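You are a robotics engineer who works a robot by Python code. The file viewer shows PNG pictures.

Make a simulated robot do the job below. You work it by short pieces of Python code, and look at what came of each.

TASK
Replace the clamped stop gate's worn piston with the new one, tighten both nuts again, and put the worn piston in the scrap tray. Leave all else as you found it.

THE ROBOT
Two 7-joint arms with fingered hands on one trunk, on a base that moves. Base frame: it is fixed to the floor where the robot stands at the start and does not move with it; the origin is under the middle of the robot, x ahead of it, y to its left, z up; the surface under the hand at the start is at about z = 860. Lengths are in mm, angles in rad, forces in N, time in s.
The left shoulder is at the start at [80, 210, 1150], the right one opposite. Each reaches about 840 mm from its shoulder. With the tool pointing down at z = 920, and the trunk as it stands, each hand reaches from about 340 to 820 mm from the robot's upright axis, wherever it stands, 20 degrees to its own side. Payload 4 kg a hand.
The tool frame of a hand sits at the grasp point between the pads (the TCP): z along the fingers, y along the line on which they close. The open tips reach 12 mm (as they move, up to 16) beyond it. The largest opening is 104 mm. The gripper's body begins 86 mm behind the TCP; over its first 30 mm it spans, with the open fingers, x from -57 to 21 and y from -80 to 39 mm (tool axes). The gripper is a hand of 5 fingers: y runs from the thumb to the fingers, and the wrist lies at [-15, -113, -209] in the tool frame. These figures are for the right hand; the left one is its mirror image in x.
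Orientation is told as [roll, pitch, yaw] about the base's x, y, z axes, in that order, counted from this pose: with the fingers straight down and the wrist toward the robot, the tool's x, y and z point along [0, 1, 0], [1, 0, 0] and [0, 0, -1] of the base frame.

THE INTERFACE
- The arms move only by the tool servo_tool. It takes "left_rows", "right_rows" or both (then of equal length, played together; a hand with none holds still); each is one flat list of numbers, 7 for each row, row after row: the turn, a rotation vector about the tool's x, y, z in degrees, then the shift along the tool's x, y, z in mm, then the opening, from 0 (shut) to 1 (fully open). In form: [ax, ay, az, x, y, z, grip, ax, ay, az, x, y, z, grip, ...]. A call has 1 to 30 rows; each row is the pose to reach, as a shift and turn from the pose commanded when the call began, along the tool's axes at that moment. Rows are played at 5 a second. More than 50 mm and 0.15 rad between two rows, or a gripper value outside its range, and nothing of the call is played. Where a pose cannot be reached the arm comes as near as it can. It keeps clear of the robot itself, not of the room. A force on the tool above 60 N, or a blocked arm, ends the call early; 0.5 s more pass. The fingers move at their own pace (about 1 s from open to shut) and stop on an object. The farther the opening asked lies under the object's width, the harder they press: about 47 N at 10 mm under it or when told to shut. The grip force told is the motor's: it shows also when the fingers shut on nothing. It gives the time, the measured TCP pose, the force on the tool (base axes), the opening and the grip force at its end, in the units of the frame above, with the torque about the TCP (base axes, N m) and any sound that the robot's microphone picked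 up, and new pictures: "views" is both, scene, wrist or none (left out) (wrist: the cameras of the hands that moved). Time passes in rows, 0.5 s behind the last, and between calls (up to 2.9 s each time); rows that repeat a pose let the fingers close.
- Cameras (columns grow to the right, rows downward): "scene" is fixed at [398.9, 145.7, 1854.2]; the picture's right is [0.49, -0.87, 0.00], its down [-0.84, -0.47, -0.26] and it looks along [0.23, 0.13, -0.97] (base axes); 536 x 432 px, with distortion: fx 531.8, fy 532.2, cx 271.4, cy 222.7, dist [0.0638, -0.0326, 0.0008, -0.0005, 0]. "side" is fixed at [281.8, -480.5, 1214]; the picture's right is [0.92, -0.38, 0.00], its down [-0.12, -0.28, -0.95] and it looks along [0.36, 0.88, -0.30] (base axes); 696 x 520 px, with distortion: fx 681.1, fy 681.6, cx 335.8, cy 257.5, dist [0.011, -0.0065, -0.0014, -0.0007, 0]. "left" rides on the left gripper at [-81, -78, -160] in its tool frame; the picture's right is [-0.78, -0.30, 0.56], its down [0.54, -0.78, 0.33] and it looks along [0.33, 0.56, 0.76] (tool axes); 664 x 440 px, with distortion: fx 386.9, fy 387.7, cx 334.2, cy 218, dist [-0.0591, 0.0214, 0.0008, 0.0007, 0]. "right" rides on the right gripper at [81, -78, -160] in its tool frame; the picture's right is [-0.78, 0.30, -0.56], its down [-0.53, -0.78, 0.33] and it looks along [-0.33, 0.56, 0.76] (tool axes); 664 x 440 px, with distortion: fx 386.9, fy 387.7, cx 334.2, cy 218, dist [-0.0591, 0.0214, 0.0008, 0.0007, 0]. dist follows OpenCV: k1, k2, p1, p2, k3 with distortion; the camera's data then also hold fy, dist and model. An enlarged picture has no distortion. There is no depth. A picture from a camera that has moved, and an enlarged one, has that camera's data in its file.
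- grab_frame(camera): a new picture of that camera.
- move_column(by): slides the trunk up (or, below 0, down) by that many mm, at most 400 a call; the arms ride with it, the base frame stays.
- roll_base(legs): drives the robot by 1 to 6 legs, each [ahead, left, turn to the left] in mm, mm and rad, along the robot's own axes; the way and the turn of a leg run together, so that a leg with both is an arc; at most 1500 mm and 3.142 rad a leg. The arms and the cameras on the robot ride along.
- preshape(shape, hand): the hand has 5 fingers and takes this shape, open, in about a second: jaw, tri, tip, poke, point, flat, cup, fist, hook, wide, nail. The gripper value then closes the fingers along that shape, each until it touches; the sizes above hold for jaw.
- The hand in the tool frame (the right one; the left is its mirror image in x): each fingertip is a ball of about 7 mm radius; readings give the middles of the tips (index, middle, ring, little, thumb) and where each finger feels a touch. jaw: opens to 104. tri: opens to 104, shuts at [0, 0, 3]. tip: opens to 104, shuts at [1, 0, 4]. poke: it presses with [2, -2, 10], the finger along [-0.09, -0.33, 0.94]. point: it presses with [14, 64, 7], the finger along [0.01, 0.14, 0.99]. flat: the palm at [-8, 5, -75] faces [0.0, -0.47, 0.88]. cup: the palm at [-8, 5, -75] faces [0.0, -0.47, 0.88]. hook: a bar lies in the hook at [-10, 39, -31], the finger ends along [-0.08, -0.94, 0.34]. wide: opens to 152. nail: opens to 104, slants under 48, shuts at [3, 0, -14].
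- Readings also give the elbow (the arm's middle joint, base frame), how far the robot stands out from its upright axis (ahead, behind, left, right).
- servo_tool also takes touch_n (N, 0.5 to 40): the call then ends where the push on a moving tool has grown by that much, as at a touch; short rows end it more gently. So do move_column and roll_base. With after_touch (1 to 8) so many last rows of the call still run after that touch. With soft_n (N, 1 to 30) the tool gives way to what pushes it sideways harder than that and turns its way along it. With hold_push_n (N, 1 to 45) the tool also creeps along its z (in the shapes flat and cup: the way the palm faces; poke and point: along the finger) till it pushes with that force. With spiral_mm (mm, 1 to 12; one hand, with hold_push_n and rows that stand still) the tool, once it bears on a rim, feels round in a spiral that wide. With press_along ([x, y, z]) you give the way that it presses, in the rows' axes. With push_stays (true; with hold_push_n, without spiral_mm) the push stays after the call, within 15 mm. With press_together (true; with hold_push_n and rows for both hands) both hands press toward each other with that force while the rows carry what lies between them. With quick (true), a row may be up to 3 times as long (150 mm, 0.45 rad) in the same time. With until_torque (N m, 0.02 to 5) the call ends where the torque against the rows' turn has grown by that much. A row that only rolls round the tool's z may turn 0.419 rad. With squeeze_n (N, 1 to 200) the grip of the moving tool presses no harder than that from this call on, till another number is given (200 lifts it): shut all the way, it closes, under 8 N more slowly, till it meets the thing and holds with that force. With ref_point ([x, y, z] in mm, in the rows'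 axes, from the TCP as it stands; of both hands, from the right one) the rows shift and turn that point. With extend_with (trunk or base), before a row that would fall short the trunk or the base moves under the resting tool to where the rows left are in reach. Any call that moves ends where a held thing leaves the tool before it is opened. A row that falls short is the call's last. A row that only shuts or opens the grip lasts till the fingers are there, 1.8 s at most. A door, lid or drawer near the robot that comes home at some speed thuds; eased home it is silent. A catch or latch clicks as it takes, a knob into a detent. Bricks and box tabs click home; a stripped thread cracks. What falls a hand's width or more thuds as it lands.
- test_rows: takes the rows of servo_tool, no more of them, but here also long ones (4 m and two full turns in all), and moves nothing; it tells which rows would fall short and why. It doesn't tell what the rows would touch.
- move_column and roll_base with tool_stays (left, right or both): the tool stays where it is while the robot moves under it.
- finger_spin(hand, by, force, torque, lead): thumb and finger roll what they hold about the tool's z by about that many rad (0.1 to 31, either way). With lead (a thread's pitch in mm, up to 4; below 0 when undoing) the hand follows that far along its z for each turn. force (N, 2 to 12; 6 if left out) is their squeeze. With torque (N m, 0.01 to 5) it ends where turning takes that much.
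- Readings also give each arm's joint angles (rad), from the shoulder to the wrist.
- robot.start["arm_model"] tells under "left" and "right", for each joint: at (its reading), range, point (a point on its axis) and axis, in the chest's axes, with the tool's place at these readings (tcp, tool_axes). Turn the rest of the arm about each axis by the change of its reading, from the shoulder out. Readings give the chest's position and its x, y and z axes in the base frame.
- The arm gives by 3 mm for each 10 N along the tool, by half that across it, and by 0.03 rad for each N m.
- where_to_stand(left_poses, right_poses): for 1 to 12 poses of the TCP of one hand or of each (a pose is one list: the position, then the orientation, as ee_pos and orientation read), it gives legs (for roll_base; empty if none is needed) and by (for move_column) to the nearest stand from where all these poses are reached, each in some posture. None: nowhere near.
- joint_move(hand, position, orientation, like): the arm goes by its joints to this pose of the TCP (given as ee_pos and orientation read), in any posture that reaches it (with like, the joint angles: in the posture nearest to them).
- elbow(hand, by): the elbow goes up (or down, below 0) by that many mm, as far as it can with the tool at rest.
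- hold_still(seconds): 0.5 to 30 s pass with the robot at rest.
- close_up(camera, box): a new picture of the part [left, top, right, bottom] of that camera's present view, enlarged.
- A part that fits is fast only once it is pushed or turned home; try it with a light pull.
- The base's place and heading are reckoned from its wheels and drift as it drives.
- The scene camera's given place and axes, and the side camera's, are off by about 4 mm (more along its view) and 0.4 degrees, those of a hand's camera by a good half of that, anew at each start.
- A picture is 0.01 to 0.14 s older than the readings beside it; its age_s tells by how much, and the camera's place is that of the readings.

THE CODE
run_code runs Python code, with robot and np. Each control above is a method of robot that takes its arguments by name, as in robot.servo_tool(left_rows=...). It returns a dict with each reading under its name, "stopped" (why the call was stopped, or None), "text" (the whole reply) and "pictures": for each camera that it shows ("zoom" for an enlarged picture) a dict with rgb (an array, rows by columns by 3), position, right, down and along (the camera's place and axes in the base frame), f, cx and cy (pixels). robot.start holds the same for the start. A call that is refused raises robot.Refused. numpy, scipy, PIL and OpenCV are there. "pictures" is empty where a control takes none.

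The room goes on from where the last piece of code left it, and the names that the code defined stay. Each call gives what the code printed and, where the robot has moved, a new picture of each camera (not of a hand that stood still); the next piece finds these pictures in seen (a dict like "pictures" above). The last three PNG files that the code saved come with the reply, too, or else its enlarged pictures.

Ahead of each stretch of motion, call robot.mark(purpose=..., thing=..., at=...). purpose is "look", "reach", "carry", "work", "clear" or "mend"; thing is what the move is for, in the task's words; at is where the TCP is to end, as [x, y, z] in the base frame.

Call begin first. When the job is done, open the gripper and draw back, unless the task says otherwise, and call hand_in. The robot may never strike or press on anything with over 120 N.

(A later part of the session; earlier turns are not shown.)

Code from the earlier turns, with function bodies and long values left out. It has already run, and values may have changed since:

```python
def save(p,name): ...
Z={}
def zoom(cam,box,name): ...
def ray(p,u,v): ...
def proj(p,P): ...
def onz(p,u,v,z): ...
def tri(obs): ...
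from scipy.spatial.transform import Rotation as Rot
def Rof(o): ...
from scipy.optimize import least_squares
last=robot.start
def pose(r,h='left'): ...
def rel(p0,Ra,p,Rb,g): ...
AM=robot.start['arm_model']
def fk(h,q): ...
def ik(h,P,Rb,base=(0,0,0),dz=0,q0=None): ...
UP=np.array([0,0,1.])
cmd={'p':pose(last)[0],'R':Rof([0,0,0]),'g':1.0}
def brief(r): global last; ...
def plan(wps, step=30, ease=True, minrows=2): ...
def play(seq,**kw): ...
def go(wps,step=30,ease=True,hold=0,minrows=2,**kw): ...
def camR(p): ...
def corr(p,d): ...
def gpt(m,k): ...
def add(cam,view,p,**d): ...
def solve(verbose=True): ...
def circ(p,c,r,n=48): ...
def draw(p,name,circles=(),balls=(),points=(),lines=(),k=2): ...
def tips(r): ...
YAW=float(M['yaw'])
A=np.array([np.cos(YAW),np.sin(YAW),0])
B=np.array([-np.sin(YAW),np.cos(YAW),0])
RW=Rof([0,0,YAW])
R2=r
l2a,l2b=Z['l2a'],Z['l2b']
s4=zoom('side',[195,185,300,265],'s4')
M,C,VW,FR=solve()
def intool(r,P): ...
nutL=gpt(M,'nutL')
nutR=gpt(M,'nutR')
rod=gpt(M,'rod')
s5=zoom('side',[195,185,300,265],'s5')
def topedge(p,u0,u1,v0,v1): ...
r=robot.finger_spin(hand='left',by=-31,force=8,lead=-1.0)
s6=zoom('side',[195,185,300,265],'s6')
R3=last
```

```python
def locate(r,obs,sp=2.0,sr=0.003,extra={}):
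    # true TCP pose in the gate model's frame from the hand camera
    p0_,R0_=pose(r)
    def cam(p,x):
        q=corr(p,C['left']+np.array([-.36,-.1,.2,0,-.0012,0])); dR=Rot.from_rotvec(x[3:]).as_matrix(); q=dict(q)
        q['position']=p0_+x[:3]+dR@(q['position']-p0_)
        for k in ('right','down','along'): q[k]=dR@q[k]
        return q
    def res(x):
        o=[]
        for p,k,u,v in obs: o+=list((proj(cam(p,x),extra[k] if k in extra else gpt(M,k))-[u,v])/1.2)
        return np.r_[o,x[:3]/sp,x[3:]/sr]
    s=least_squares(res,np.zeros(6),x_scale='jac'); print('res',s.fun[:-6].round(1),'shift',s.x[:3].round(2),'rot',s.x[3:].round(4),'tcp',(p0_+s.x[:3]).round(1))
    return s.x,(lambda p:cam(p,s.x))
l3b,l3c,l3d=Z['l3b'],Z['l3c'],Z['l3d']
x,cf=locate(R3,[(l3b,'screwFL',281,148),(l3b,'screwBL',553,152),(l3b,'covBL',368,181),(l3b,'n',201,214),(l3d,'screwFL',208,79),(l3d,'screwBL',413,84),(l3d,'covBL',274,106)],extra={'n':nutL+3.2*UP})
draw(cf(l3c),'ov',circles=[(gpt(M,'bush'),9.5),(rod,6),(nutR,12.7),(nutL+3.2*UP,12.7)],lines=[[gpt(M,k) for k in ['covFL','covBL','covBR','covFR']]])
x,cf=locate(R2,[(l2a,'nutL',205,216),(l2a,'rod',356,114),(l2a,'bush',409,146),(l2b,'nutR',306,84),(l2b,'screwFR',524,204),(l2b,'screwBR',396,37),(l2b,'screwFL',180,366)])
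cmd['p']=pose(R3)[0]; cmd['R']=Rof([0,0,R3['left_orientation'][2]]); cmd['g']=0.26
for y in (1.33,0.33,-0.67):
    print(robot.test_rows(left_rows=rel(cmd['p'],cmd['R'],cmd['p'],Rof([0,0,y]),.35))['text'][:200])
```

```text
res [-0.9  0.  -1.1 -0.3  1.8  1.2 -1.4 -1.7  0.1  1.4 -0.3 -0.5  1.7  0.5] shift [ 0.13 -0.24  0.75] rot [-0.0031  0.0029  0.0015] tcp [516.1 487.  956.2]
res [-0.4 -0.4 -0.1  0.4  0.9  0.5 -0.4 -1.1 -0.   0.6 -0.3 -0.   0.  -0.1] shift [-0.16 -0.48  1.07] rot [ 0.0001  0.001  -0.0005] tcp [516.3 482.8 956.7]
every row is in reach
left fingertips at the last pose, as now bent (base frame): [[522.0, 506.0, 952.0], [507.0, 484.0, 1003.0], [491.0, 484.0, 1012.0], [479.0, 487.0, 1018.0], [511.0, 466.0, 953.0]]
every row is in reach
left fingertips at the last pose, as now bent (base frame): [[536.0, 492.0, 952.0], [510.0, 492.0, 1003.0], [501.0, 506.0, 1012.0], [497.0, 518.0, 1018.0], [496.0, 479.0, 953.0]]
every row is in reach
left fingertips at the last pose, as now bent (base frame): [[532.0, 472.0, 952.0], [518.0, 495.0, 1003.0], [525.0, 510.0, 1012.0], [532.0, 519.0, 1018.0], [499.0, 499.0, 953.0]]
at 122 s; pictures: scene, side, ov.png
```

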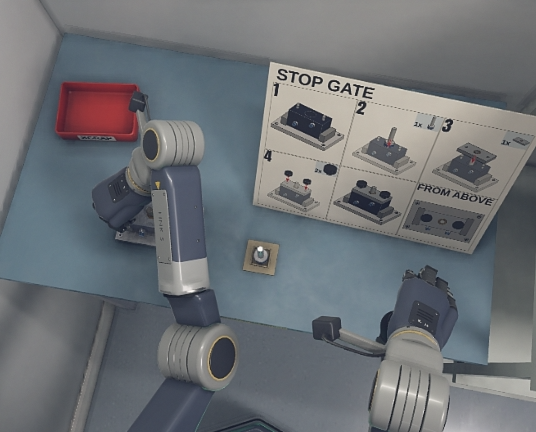

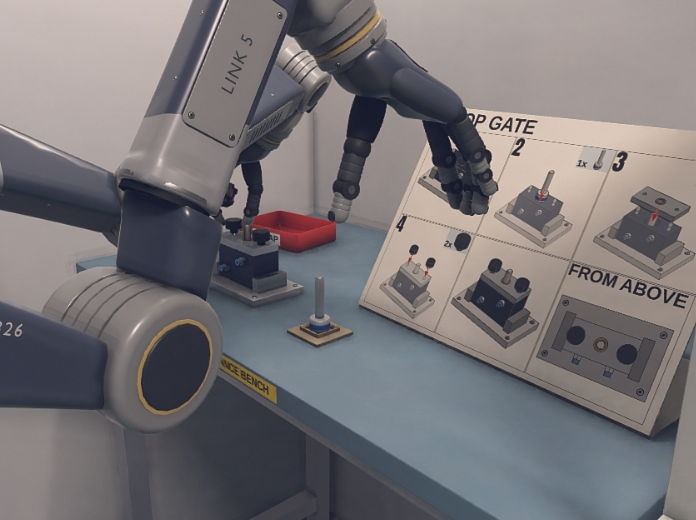

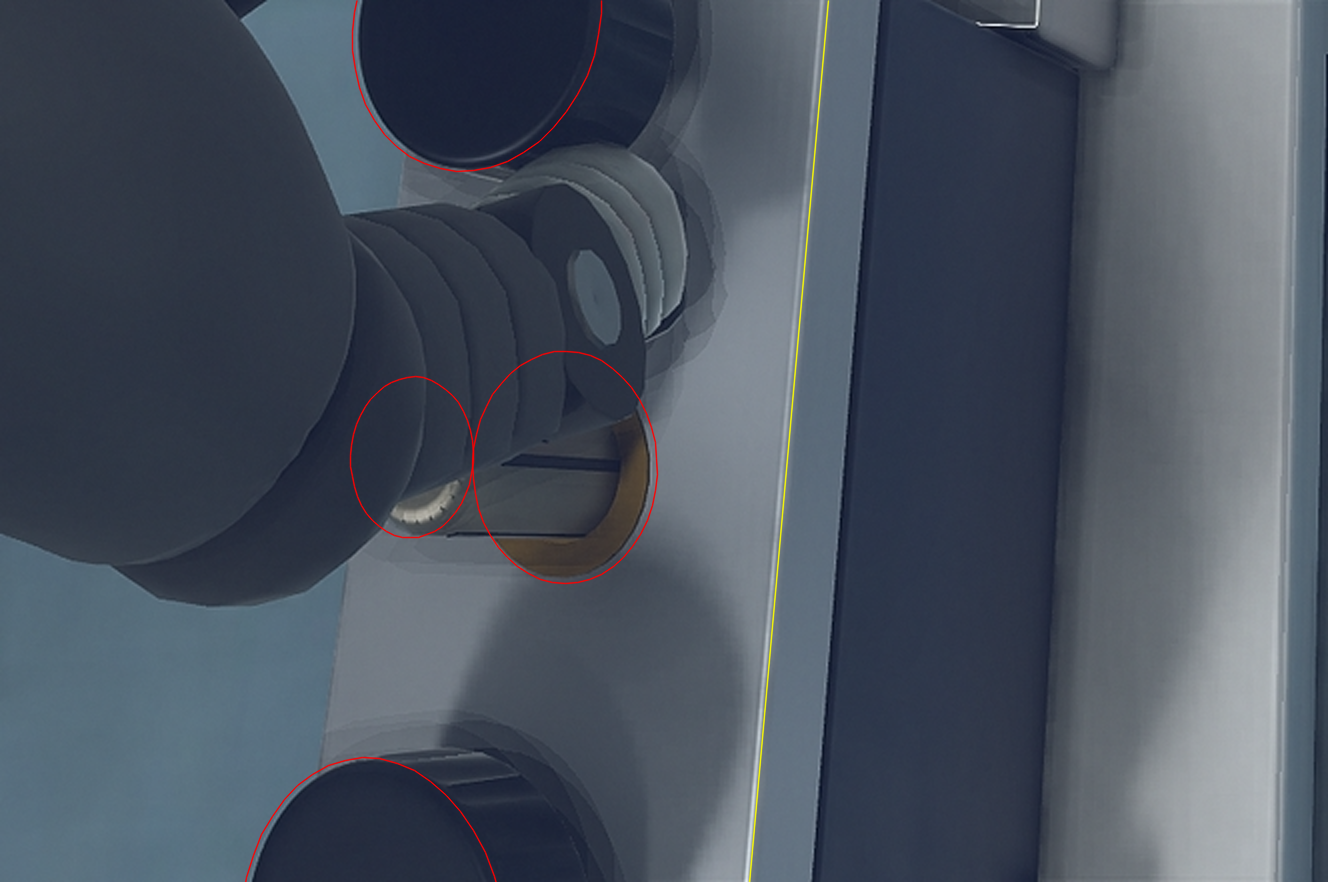

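```python
add('left',3,l3b,screwFL=(281,148),screwBL=(553,152),covBL=(368,181)); add('left',3,l3d,screwFL=(208,79),screwBL=(413,84),covBL=(274,106))
M,C,VW,FR=solve(); nutL=gpt(M,'nutL'); nutR=gpt(M,'nutR'); rod=gpt(M,'rod')
def Ry(y): return Rof([0,0,y])
Y0,Y1=YAW-1.0,YAW+1.0
c=nutL+ (3.2-3.0)*UP
p=cmd['p'].copy(); y=R3['left_orientation'][2]
seq=[(p+UP*5,Ry(y),.31),(p+UP*12,Ry(y-.03),.34),(c+UP*13,Ry(y-.15),.34)]
ys=np.linspace(y-.15,Y0,11)[1:]
hs=[13,13,13,13,11,8,5,2,0.5,0]
seq+=[(c+UP*h,Ry(yy),.34) for h,yy in zip(hs,ys)]
robot.mark(purpose='work',thing='left nut',at=[float(x) for x in c])
try:
    r=play(seq)
    print(intool(r,nutL+3.2*UP),r['left_fingertips'],r['left_joint angles'])
except robot.Refused as e: print('refused',e)
```

```text
covFR left 1 [-2.4 -1.1]
   covFR left 2 [-2.7 -2. ]
   covBR left 2 [ 2.5 -1.5]
   idx1 left 1 [-1.5  2.1]
cost 50.61198446363862 216
{'x': (np.float64(527.347), np.float64(0.268)), 'y': (np.float64(452.081), np.float64(0.322)), 'yaw': (np.float64(0.327), np.float64(0.002)), 'sa': (np.float64(36.029), np.float64(0.128)), 'sb': (np.float64(66.028), np.float64(0.175)), 'zs': (np.float64(873.772), np.float64(0.51)), 'ca': (np.float64(21.471), np.float64(0.107)), 'cb': (np.float64(45.804), np.float64(0.137)), 'zc': (np.float64(935.431), np.float64(0.426)), 'nb': (np.float64(35.092), np.float64(0.127)), 'zn': (np.float64(955.155), np.float64(0.414)), 'zr': (np.float64(958.506), np.float64(0.453))}
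{'scene': array([ 2.5442e+00, -1.5440e-01,  7.0190e+00, -1.9000e-03,  4.1000e-03,
        6.3000e-03]), 'side': array([-1.4788e+00,  1.7350e+00, -3.5239e+00,  9.0000e-04,  1.4000e-03,
       -2.1000e-03]), 'left': array([-6.7200e-01, -6.1360e-01,  1.4681e+00,  4.0000e-04,  2.5000e-03,
        6.0000e-04])}
{0: array([ 6.944e-01,  1.970e-01, -3.427e-01,  1.000e-04,  3.800e-03,
        2.000e-04]), 1: array([-2.088e-01,  1.135e-01,  6.543e-01, -2.000e-04, -1.200e-03,
       -1.000e-04]), 2: array([-4.881e-01, -3.660e-01, -2.660e-01,  3.000e-04, -3.000e-04,
        3.000e-04]), 3: array([-0.0395,  0.0171,  0.0462, -0.0001, -0.0016, -0.0002])}
{'newtop': array([563.3, 253.1, 937.6]), 'padFR': array([545. , 215. , 865.2]), 'padFL': array([525.6, 271.2, 865.2]), 'padBR': array([601. , 234.2, 865.1]), 'padBL': array([581.6, 290.5, 865.1]), 'trayFR': array([649.2, 584.1, 895.3]), 'trayBR': array([741.9, 633.1, 896. ]), 'trayBL': array([675.6, 760. , 895.5])}
nutL [516.1 485.3 955.2]
nutR [538.6 418.8 955.2]
rod [527.3 452.1 958.5]
refused row 8 steps farther than a row can; nothing moved
at 122 s; pictures: scene, side
```

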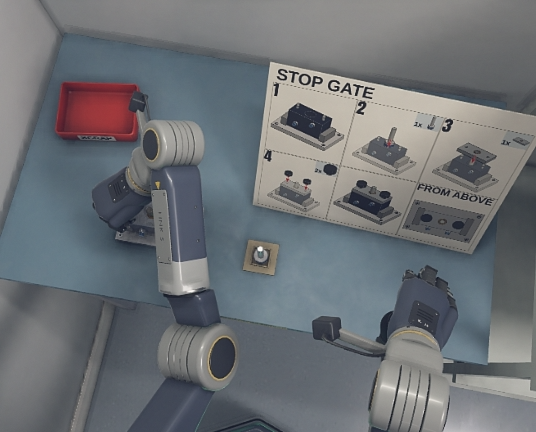

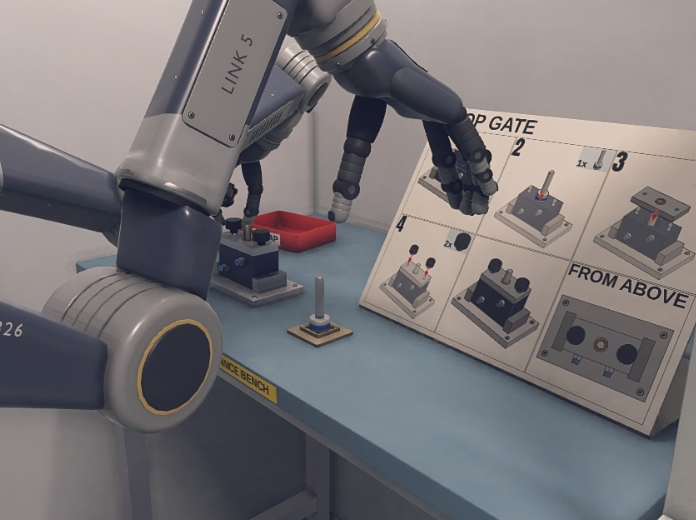

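```python
c=nutL+ (3.2-3.0)*UP
seq=[(p+UP*5,Ry(y),.31),(p+UP*12,Ry(y-.03),.34),(c+UP*13,Ry(y-.15),.34)]
ys=np.linspace(y-.15,Y0+0.62,9)[1:]
seq+=[(c+UP*13,Ry(yy),.34) for yy in ys]
seq+=[(c+UP*h,Ry(Y0+d),.34) for h,d in [(11,.475),(7.5,.33),(4,.19),(1.5,.07),(0,0)]]
r=play(seq)
print(intool(r,nutL+3.2*UP),r['left_fingertips'],r['left_joint angles'],c)
```

```text
t 126.0 stop None | pos [516.7, 485.6, 954.9] [-0.001, 0.0, -0.672] F [-0.7, 0.5, -1.4] T [-0.01, 0.02, 0.01] gap 34.2 gf 0.0
    left joints allow a turn about the tool's z of: [0.873, -3.491]
[-0.6 -0.3 -3.5] [[-0.9, 24.5, 4.1], [7.8, -4.6, -47.2], [23.6, -6.8, -56.3], [36.4, -8.2, -62.3], [0.4, -24.9, 3.7]] [0.347, 1.321, 1.031, 1.038, -0.379, -2.016, -1.651] [516.0843927  485.31652077 955.35484052]
at 126 s; pictures: scene, left, side
```

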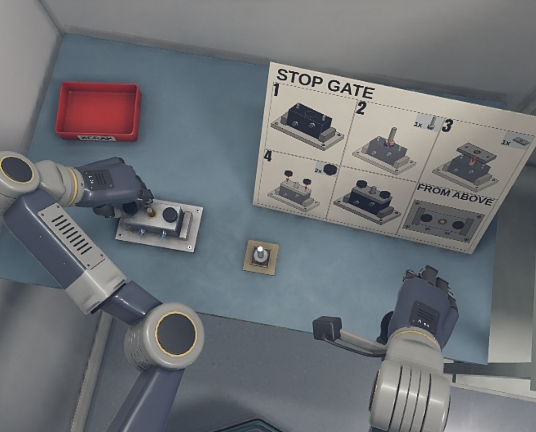

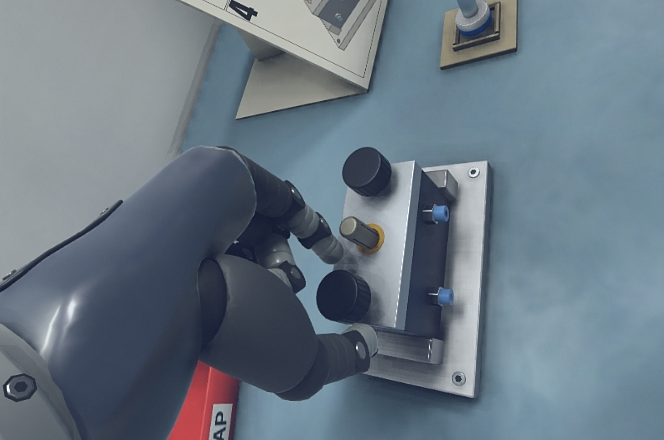

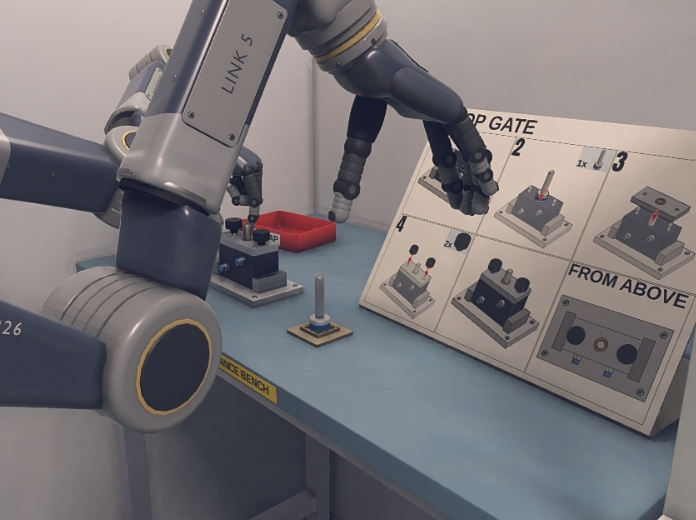

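```python
R4=last; print(last['left_elbow'])
l4a=zoom('left',[330,140,510,410],'l4a'); l4b=zoom('left',[420,0,540,80],'l4b')
def elbow_of(q):
    m=AM['left']; T=np.eye(4)
    for i in range(3):
        Ri=Rot.from_rotvec(np.array(m['axis'][i])*(q[i]-m['at'][i])).as_matrix(); pt=np.array(m['point'][i])
        Ti=np.eye(4);Ti[:3,:3]=Ri;Ti[:3,3]=pt-Ri@pt;T=T@Ti
    return (T[:3,:3]@np.array(m['point'][3])+T[:3,3]+[3,2,1150]).round()
def iks(P,Rb,q3,q0):
    Pc=np.array(P,float)-[3,2,1150]
    def f(q):
        p,R=fk('left',q); return np.r_[p-Pc,200*Rot.from_matrix(R@Rb.T).as_rotvec(),200*(q[2]-q3)]
    s=least_squares(f,q0); return s.x
for yy in (Y0,YAW,Y1):
    q=np.array(R2['left_joint angles'])
    for q3 in (-1.0,-0.5,0,0.5,1.0):
        q=iks(c,Ry(yy),q3,q); print(round(yy,2),q.round(2),elbow_of(q))
```

```text
[354.6, 292.6, 1067.2]
-0.67 [ 1.21  1.31 -1.    1.01  1.57 -1.52 -0.96] [ 166.  484. 1062.]
-0.67 [ 1.02  1.14 -0.5   1.01  1.13 -1.76 -1.01] [ 211.  442. 1011.]
-0.67 [ 0.79  1.09  0.    1.01  0.69 -1.93 -1.15] [262. 392. 995.]
-0.67 [ 0.55  1.14  0.5   1.01  0.21 -2.02 -1.36] [ 312.  341. 1011.]
-0.67 [ 0.37  1.31  1.    1.01 -0.34 -2.01 -1.63] [ 354.  297. 1063.]
0.33 [ 1.28  1.14 -1.    1.5   0.86 -1.43  0.26] [ 142.  472. 1016.]
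0.33 [ 1.    0.92 -0.5   1.5   0.52 -1.64  0.01] [196. 407. 955.]
0.33 [ 0.66  0.85  0.    1.5   0.2  -1.73 -0.24] [248. 341. 938.]
0.33 [ 0.33  0.92  0.5   1.5  -0.13 -1.74 -0.51] [299. 275. 955.]
0.33 [ 0.05  1.14  1.    1.5  -0.52 -1.64 -0.82] [ 349.  207. 1016.]
1.33 [ 0.99  1.17 -1.    1.42  0.35 -1.9   1.25] [ 217.  446. 1025.]
1.33 [ 0.72  0.96 -0.5   1.42 -0.13 -1.93  0.92] [251. 373. 964.]
1.33 [ 0.41  0.89  0.    1.42 -0.52 -1.85  0.66] [284. 297. 947.]
1.33 [ 0.09  0.96  0.5   1.42 -0.87 -1.68  0.45] [316. 221. 964.]
1.33 [-0.18  1.17  1.    1.42 -1.23 -1.41  0.3 ] [ 346.  146. 1025.]
at 126 s; pictures: l4a.png, l4b.png
```

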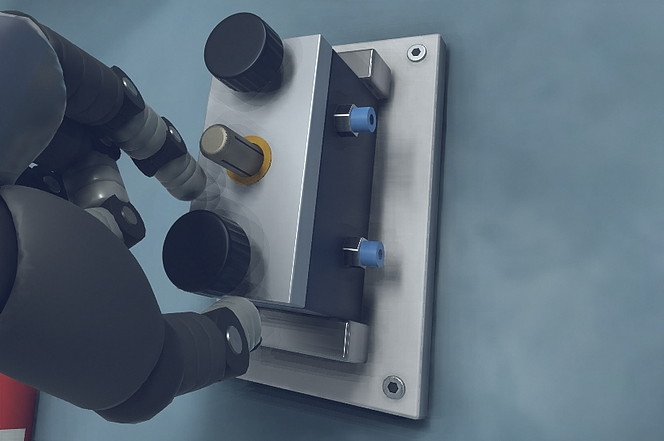

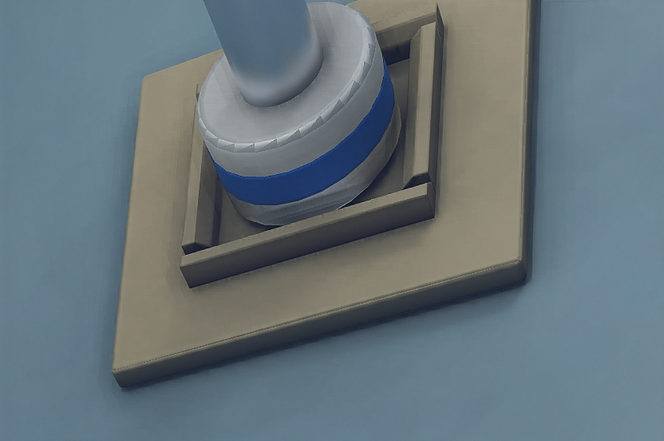

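```python
r=robot.elbow(hand='left',by=-70); brief(r); print(r['left_joint angles'],r['left_elbow'])
def roll(pc,ya,yb,g,n=5):
    t=np.arange(1,n+1)/n
    return [(pc,Ry(ya+(yb-ya)*s),g) for s in t]
G_OPEN=0.33
pc=c.copy()
seq=[(pc,Ry(Y0),0.0)]+roll(pc,Y0,Y1,0.0,5)+[(pc+UP*1.5,Ry(Y1),0.0)]*3
r=play(seq,squeeze_n=8); print(r['left_fingertips'],r['left_joint angles'])
s7=zoom('side',[195,185,300,265],'s7'); print((222.4-topedge(s7,250,270,170,235))/4.15)
```

```text
t 126.5 stop None | pos [516.9, 485.1, 955.0] [-0.001, 0.002, -0.672] F [-0.3, -0.7, -0.4] T [-0.02, 0.01, 0.01] gap 34.2 gf 0.1
    left hand out of reach, approached as far as the arm can: row 1
[0.346, 1.321, 1.03, 1.04, -0.379, -2.016, -1.649] [358.5, 292.3, 1065.4]
t 129.6 stop None | pos [517.4, 484.9, 955.2] [-0.004, -0.003, 1.332] F [2.8, 2.7, -2.0] T [-0.02, 0.01, 0.0] gap 18.0 gf 7.6
    left_mean force: [1.81, 2.33, -1.69]
    left_touch: [[0.4, 11.4, 3.3], -, -, -, [-1.3, -12.0, 1.4]]
    right_mean force: [-0.08, -0.39, -0.23]
    left joints allow a turn about the tool's z of: [2.793, -1.396]
[[-1.0, 15.3, 4.4], [7.7, -2.8, -58.8], [25.6, -3.4, -66.4], [37.3, -5.3, -70.2], [-1.9, -16.3, 2.7]] [-0.192, 1.183, 1.011, 1.44, -1.25, -1.4, 0.293]
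-2.5137768465164987
at 130 s; pictures: scene, left, side, s7.png
```

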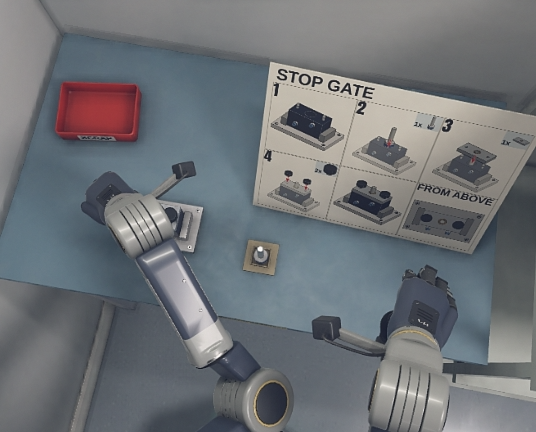

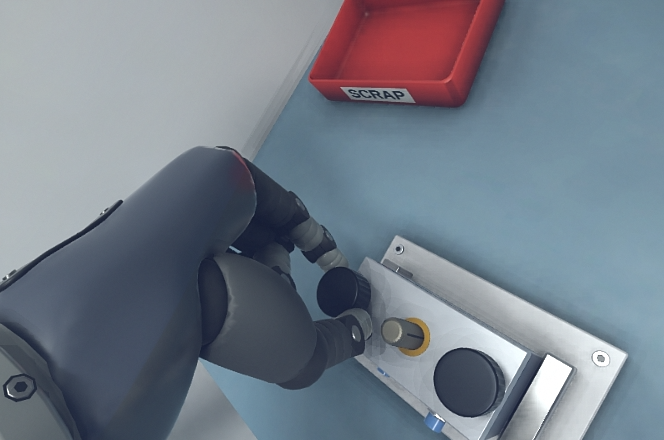

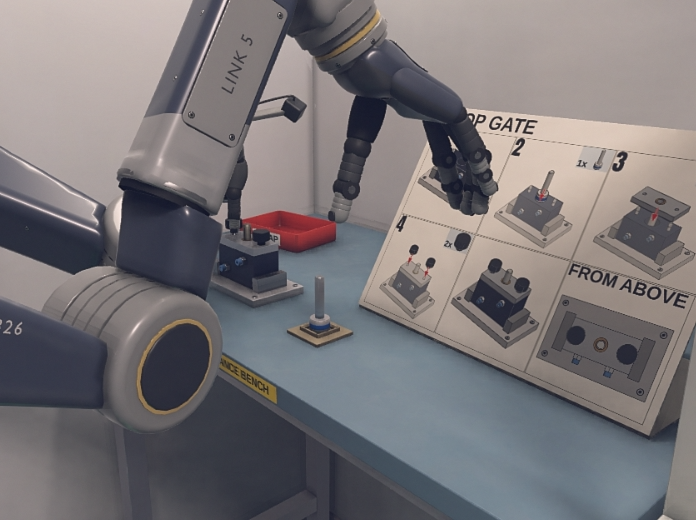

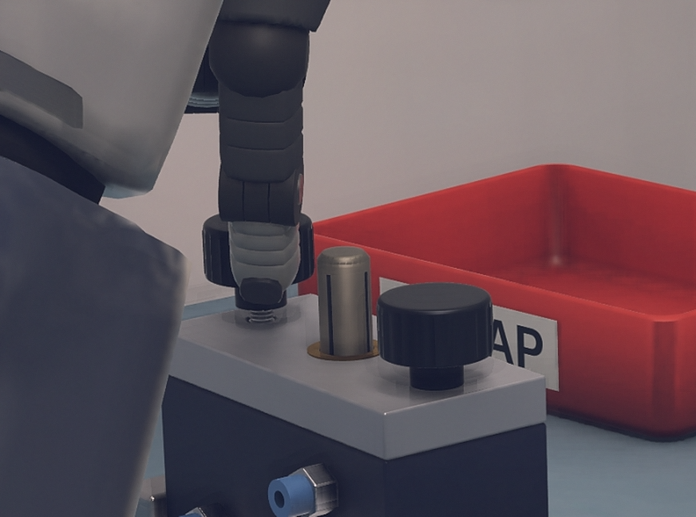

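```python
rise=3.2+0.32
r=play([(pc+UP*0.4,Ry(Y1),G_OPEN)]*2)
r=robot.elbow(hand='left',by=-75); brief(r); print(r['left_joint angles'],r['left_elbow'])
def undo_stroke(base,rise,first=False,pull=2.2,opened=False):
    pc=base+UP*rise
    seq=[]
    if not first:
        if not opened: seq+=[(pc,Ry(Y1),G_OPEN)]*2
        seq+=roll(pc,Y1,Y0,G_OPEN,5)+[(pc,Ry(Y0),G_OPEN)]
    seq+=[(pc,Ry(Y0),0.0)]+roll(pc,Y0,Y1,0.0,5)
    if pull: seq+=[(pc+UP*pull,Ry(Y1),0.0)]*3
    return play(seq,squeeze_n=8)
baseL=nutL-3.0*UP+np.array([-0.3,0.3,0])
for i in range(3):
    r=undo_stroke(baseL,rise,opened=(i==0)); rise+=0.32
    print(round(rise,2),r['left_joint angles'])
    if r['stopped'] or r['left_mean force'][2]>-1.0: break
s7=zoom('side',[195,185,300,265],'s7')
```

```text
t 130.4 stop None | pos [517.0, 484.1, 956.0] [-0.001, 0.001, 1.332] F [-0.1, -0.1, -1.2] T [-0.06, -0.02, 0.01] gap 28.2 gf 0.1
    left joints allow a turn about the tool's z of: [2.793, -1.396]
t 131.7 stop None | pos [516.8, 484.7, 955.3] [0.001, 0.001, 1.33] F [0.2, 0.1, -0.1] T [0.01, -0.01, 0.01] gap 34.4 gf 0.0
[0.154, 0.932, 0.38, 1.435, -0.794, -1.738, 0.494] [307.5, 235.3, 956.6]
t 135.8 stop None | pos [516.7, 485.0, 956.1] [-0.003, -0.007, 1.334] F [3.2, 2.2, -4.9] T [0.02, 0.02, 0.0] gap 16.6 gf 8.4
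    left_mean force: [2.07, 1.83, -4.2]
    left_touch: [[-1.3, 11.8, 3.8], -, -, -, [-0.2, -12.5, 2.1]]
    right_mean force: [0.06, 0.18, -0.1]
    left joints allow a turn about the tool's z of: [2.793, -1.396]
3.84 [0.222, 0.911, 0.272, 1.447, -0.723, -1.778, 0.536]
t 140.8 stop None | pos [515.4, 485.4, 958.5] [-0.001, -0.002, 1.33] F [0.6, 0.4, 0.0] T [-0.01, 0.01, 0.01] gap 19.6 gf 3.9
    left_mean force: [1.95, 0.4, -0.47]
    left_touch: [[0.9, 12.0, 3.7], -, -, -, [-1.2, -12.0, 3.2]]
    right_mean force: [-0.08, 0.2, 0.03]
    left joints allow a turn about the tool's z of: [2.793, -1.396]
4.16 [0.223, 0.918, 0.274, 1.44, -0.723, -1.782, 0.531]
at 141 s; pictures: scene, side, s7.png
```

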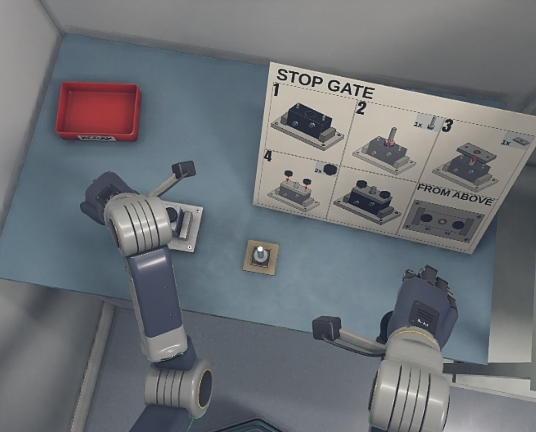

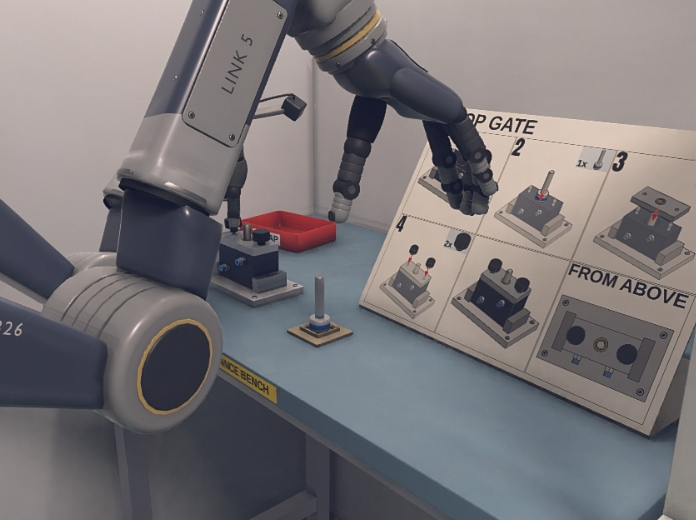

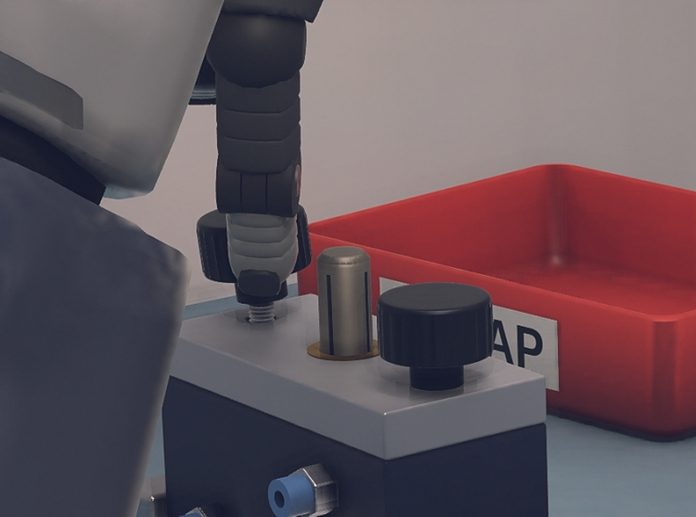

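```python
print(last['text'])
zoom('left',[290,230,430,360],'l5a'); zoom('side',[210,205,262,250],'s8')
```

```text
clock: 140.8
left_ee_pos: [515.4, 485.4, 958.5]
left_orientation: [-0.001, -0.002, 1.33]
left_wrist_force: [0.6, 0.4, 0.0]
left_mean force: [1.95, 0.4, -0.47]
left_torque: [-0.01, 0.01, 0.01]
left_finger_gap: 19.6
left_grip_force: 3.9
left_shape: tip
left_fingertips: [[-0.5, 16.8, 4.4], [7.8, -1.4, -56.8], [26.0, -4.8, -64.5], [37.0, -5.7, -69.7], [-0.9, -17.6, 2.7]]
left_touch: [[0.9, 12.0, 3.7], -, -, -, [-1.2, -12.0, 3.2]]
left_joint angles: [0.223, 0.918, 0.274, 1.44, -0.723, -1.782, 0.531]
left_elbow: [304.4, 255.7, 951.8]
right_ee_pos: [551.3, 22.0, 1077.9]
right_orientation: [-0.002, 0.002, -0.001]
right_wrist_force: [0.0, -0.9, -0.6]
right_mean force: [-0.08, 0.2, 0.03]
right_torque: [0.01, 0.01, 0.03]
right_finger_gap: 103.5
right_grip_force: 0.1
right_shape: jaw
right_fingertips: [[6.2, 58.8, 2.9], [-10.9, 58.7, 4.3], [-28.5, 58.9, -0.9], [-42.9, 56.7, -19.1], [-0.9, -59.5, 1.7]]
right_joint angles: [-0.581, 1.206, 0.051, 1.379, -0.403, -1.977, 0.272]
right_elbow: [306.7, -57.7, 1025.6]
left joints allow a turn about the tool's z of: [2.793, -1.396]
trunk travel left (down, up): [-525.0, 315.0]
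robot x, y, heading: [2.7, 2.4, -0.0]
stands out: [628.0, 270.0, 531.0, 298.0]
chest position: [2.4, 1.0, 1150.5]
chest axes: [[1.0, 0.0, -0.0034], [0.0, 1.0, -0.0014], [0.0034, 0.0014, 1.0]]
at 141 s; pictures: l5a.png, s8.png
```

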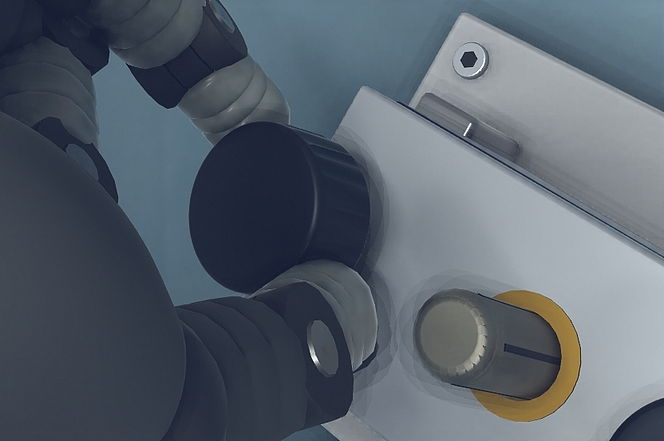

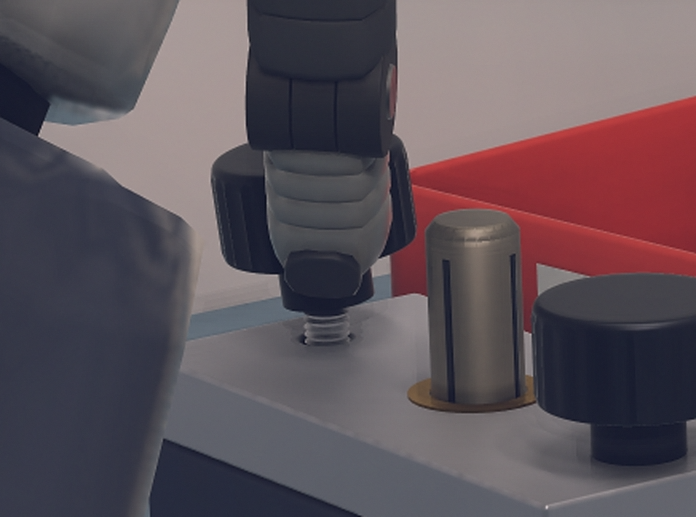

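```python
def G(a,b,z): return np.array([M['x'],M['y'],0])+a*A+b*B+z*UP
parkL=G(-75,118,878)
robot.mark(purpose='carry',thing='left nut',at=[float(x) for x in parkL])
p=cmd['p']+np.array([1.6,0,0])
seq=[(p,Ry(Y1),0),(p+UP*3,Ry(Y1),0),(p+UP*9,Ry(Y1),0)]
sv=dict(cmd); cmd['p']=p+UP*9
seq+=plan([(p+UP*20+B*8-A*6,Ry(Y1-.1),0),(G(-55,95,955),Ry(0.65),0),(parkL+UP*30,Ry(YAW+.05),0),(parkL+UP*8,RW,0)],step=22)
cmd.update(sv)
r=play(seq); print(r['left_fingertips'])
zoom('left',[290,230,430,360],'l6a')
```

```text
t 145.0 stop None | pos [418.2, 538.6, 887.1] [-0.001, 0.004, 0.334] F [-0.1, 0.5, -0.3] T [0.01, -0.06, 0.01] gap 19.9 gf 3.6
    left_touch: [[1.7, 12.3, 4.0], -, -, -, [-1.3, -12.0, 3.3]]
    left joints allow a turn about the tool's z of: [2.618, -3.491]
[[-0.5, 16.8, 4.4], [9.0, -3.6, -55.3], [25.6, -5.0, -61.2], [37.8, -7.3, -67.1], [-0.3, -17.8, 2.6]]
at 145 s; pictures: scene, left, side, l6a.png
```

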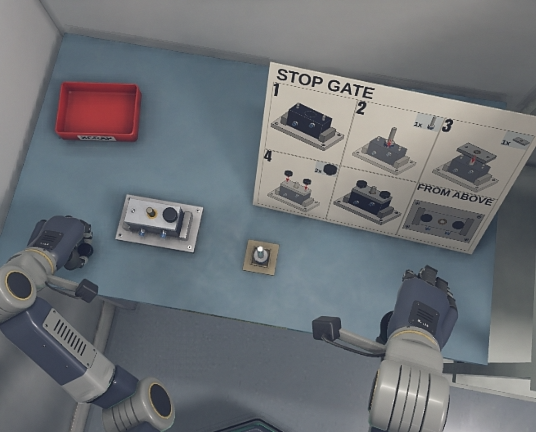

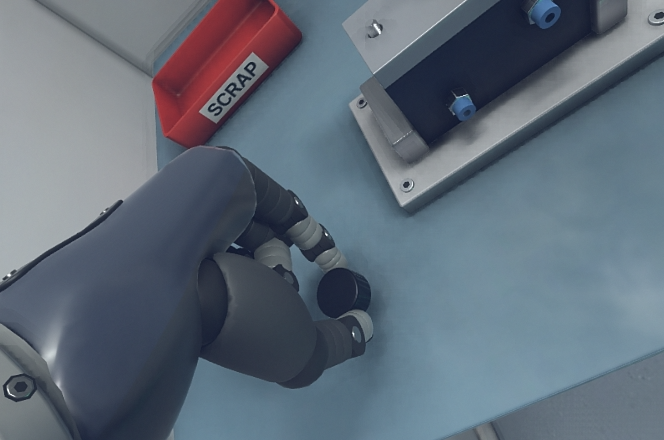

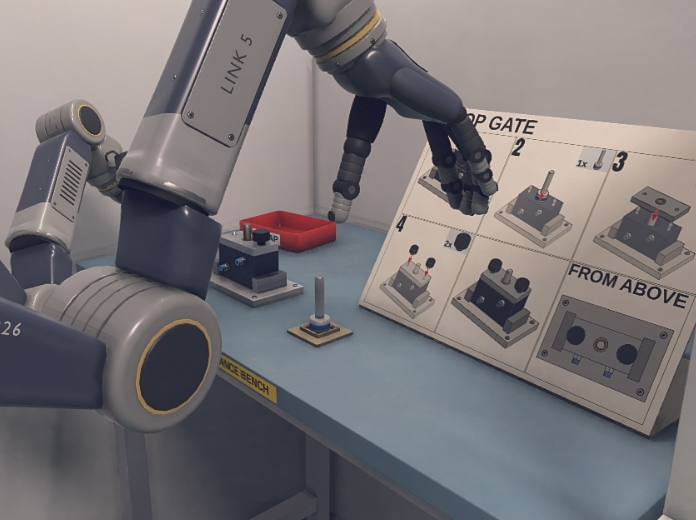

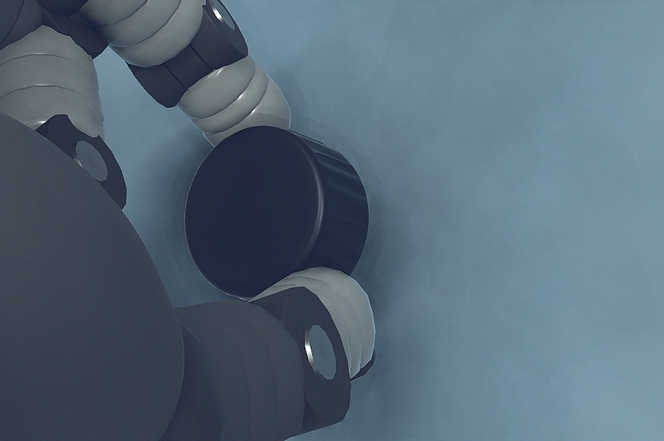

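```python
zoom('left',[335,0,415,70],'stud')
p=cmd['p'].copy()
r=play([(p-UP*d,RW,0) for d in (3,5,6.5,8,9.2,10.4,11.6,12.8)],touch_n=2.0)
zoom('left',[290,230,430,360],'l6b')
```

```text
t 147.0 stop stopped in row 7 (left hand): the force on the tool changed by as much as was asked; the commanded pose now lies on the row's line, as far along as the tool got | pos [417.0, 538.5, 877.7] [-0.001, 0.006, 0.326] F [0.1, -0.1, -0.3] T [-0.03, 0.0, 0.05] gap 19.8 gf 3.6
    left_touch: [[0.0, 12.2, 4.9], -, -, -, [-0.8, -12.6, 3.0]]
    left joints allow a turn about the tool's z of: [2.618, -3.491]
    stopped in row 7 (left hand): the force on the tool changed by as much as was asked; the commanded pose now lies on the row's line, as far along as the tool got
at 147 s; pictures: scene, left, side, stud.png, l6b.png
```

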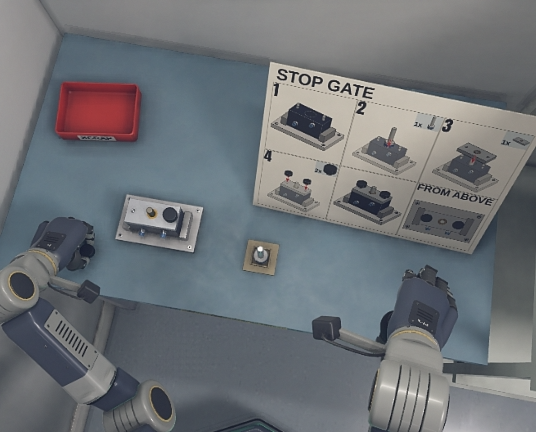

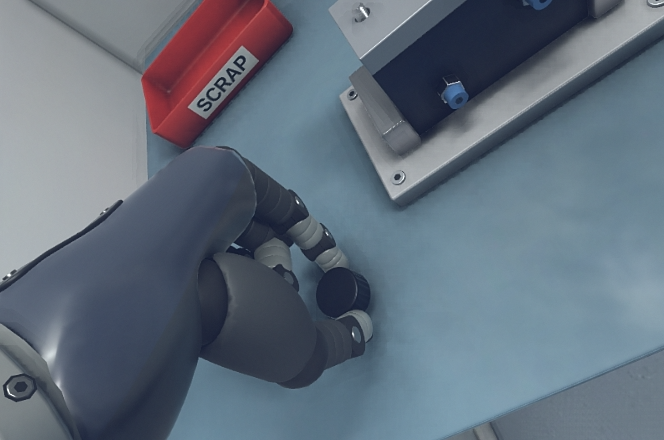

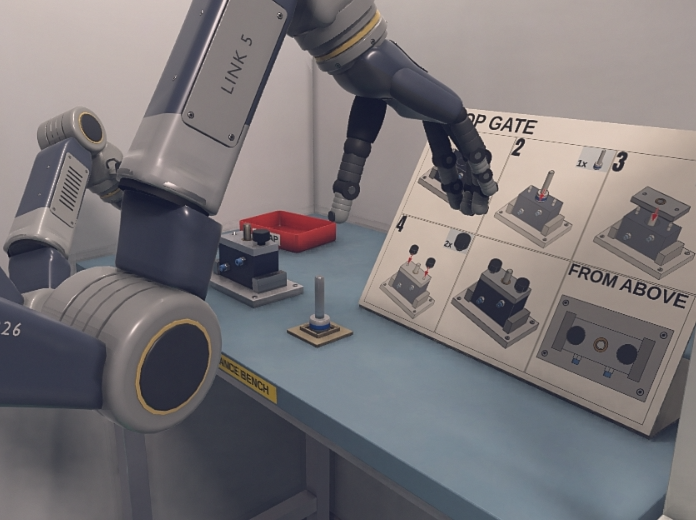

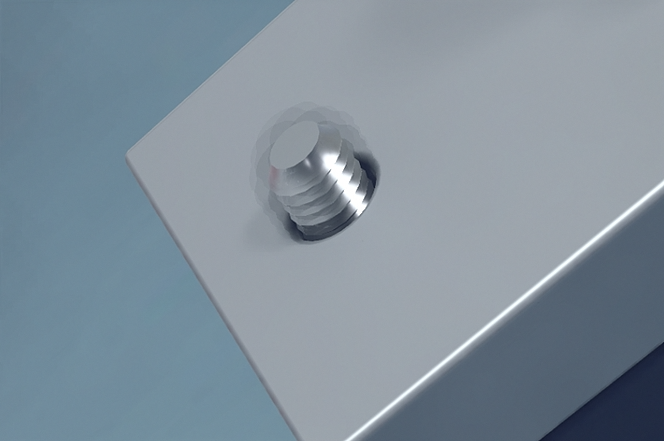

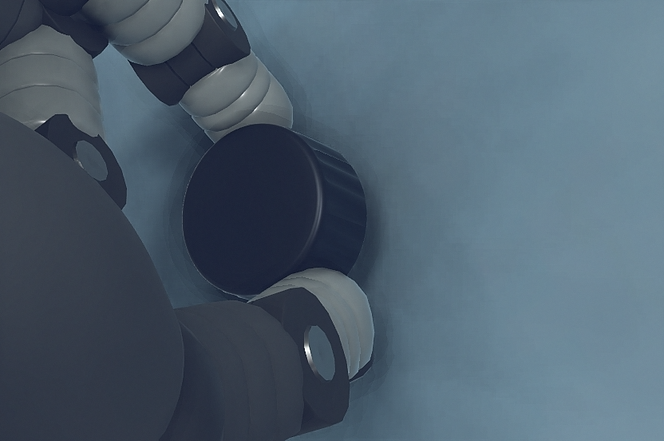

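```python
cmd['p']=np.array([p[0],p[1],877.7]); parkL_cmd=cmd['p'].copy(); RparkL=last
robot.mark(purpose='clear',thing='left nut',at=[float(x) for x in cmd['p']+UP*25])
p=cmd['p'].copy()
r=play([(p,RW,0.36),(p+UP*4,RW,0.38),(p+UP*16,RW,0.38)])
zoom('left',[290,230,430,360],'l6c'); R6=r
baseR=nutR-2.6*UP+np.array([0.3,0.5,0])
robot.mark(purpose='reach',thing='right nut',at=[float(x) for x in baseR])
r=go([(p+UP*65+A*10-B*5,Ry(0.2),0.38),(G(-25,40,985),Ry(-0.2),0.36),(baseR+UP*30,Ry(Y0+.06),0.34),(baseR+UP*14,Ry(Y0),G_OPEN),(baseR,Ry(Y0),G_OPEN)],step=22)
print(intool(r,nutR),r['left_joint angles']); R7=r
l7a=zoom('left',[290,180,500,400],'l7a')
```

```text
t 148.9 stop None | pos [417.4, 538.6, 893.5] [-0.001, 0.004, 0.326] F [0.3, 0.2, 0.1] T [-0.01, -0.01, 0.0] gap 38.4 gf 0.1
    left joints allow a turn about the tool's z of: [2.618, -3.491]
t 152.8 stop None | pos [539.4, 418.1, 951.9] [-0.003, 0.005, -0.671] F [-0.1, 0.4, -0.8] T [-0.01, 0.0, 0.02] gap 34.8 gf 0.0
    left joints allow a turn about the tool's z of: [1.047, -3.316]
[ 0.1 -1.1 -3.2] [0.525, 1.019, 0.23, 1.183, 0.468, -1.979, -1.098]
at 153 s; pictures: scene, left, side, l6c.png, l7a.png
```

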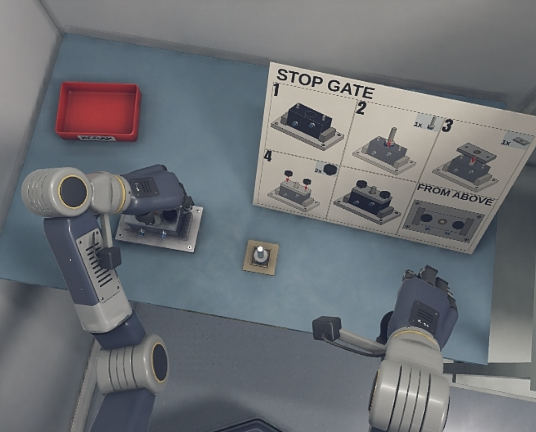

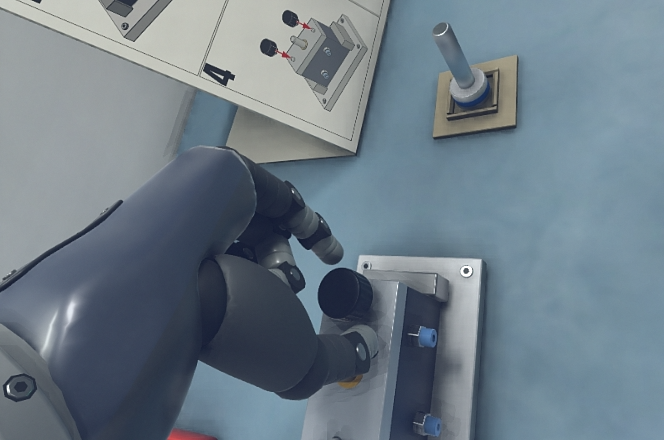

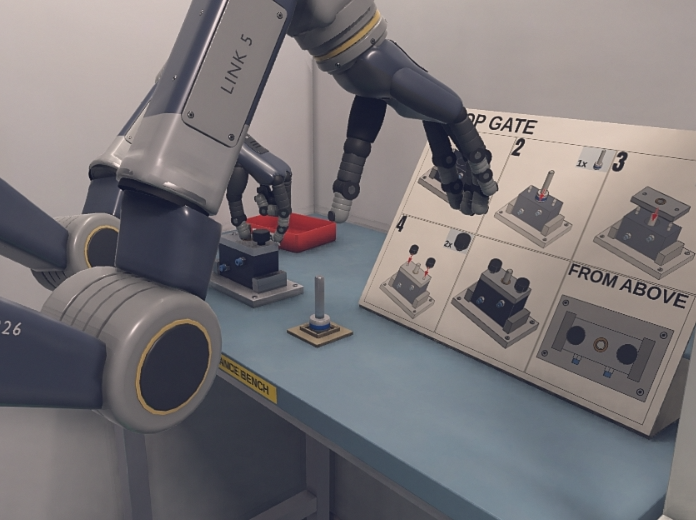

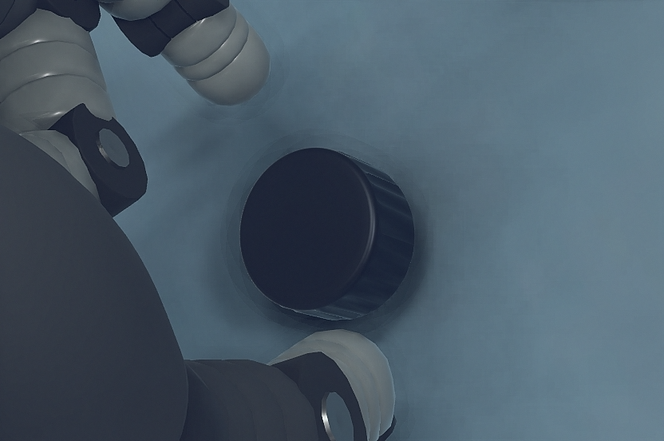

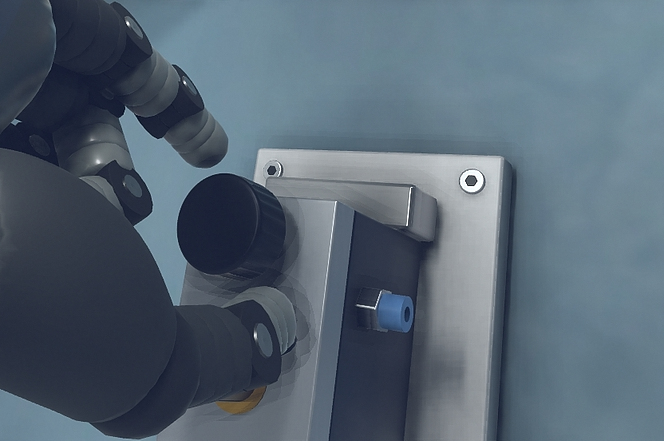

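```python
l7b=zoom('left',[410,15,540,145],'l7b')
x,cf=locate(R7,[(l7a,'screwFR',471,181),(l7a,'screwBR',273,169),(l7a,'covFR',337,200),(l7a,'nutR',217,224)])
robot.mark(purpose='work',thing='right nut',at=[float(x) for x in baseR])
pc=baseR+np.array([-0.4,0.5,0])
seq=[(pc,Ry(Y0),0.0)]*3+[(pc,Ry(Y0+d),0.0) for d in (0.05,0.12,0.2,0.3,0.45,0.65)]
r=play(seq,squeeze_n=12,until_torque=0.12)
```

```text
res [ 0.8 -0.3 -0.6  0.6 -0.3  1.3  0.2 -1.5] shift [-1.22 -2.02  0.25] rot [ 0.001   0.0006 -0.0002] tcp [538.2 416.1 952.2]
t 155.9 stop None | pos [540.6, 418.5, 952.0] [-0.002, 0.0, -0.018] F [3.5, -0.6, 0.4] T [0.0, -0.08, -0.03] gap 15.2 gf 11.3
    left_touch: [[0.9, 10.6, 5.2], -, -, -, [0.1, -11.5, 1.4]]
    left joints allow a turn about the tool's z of: [1.745, -2.618]
at 156 s; pictures: scene, left, side, l7b.png
```

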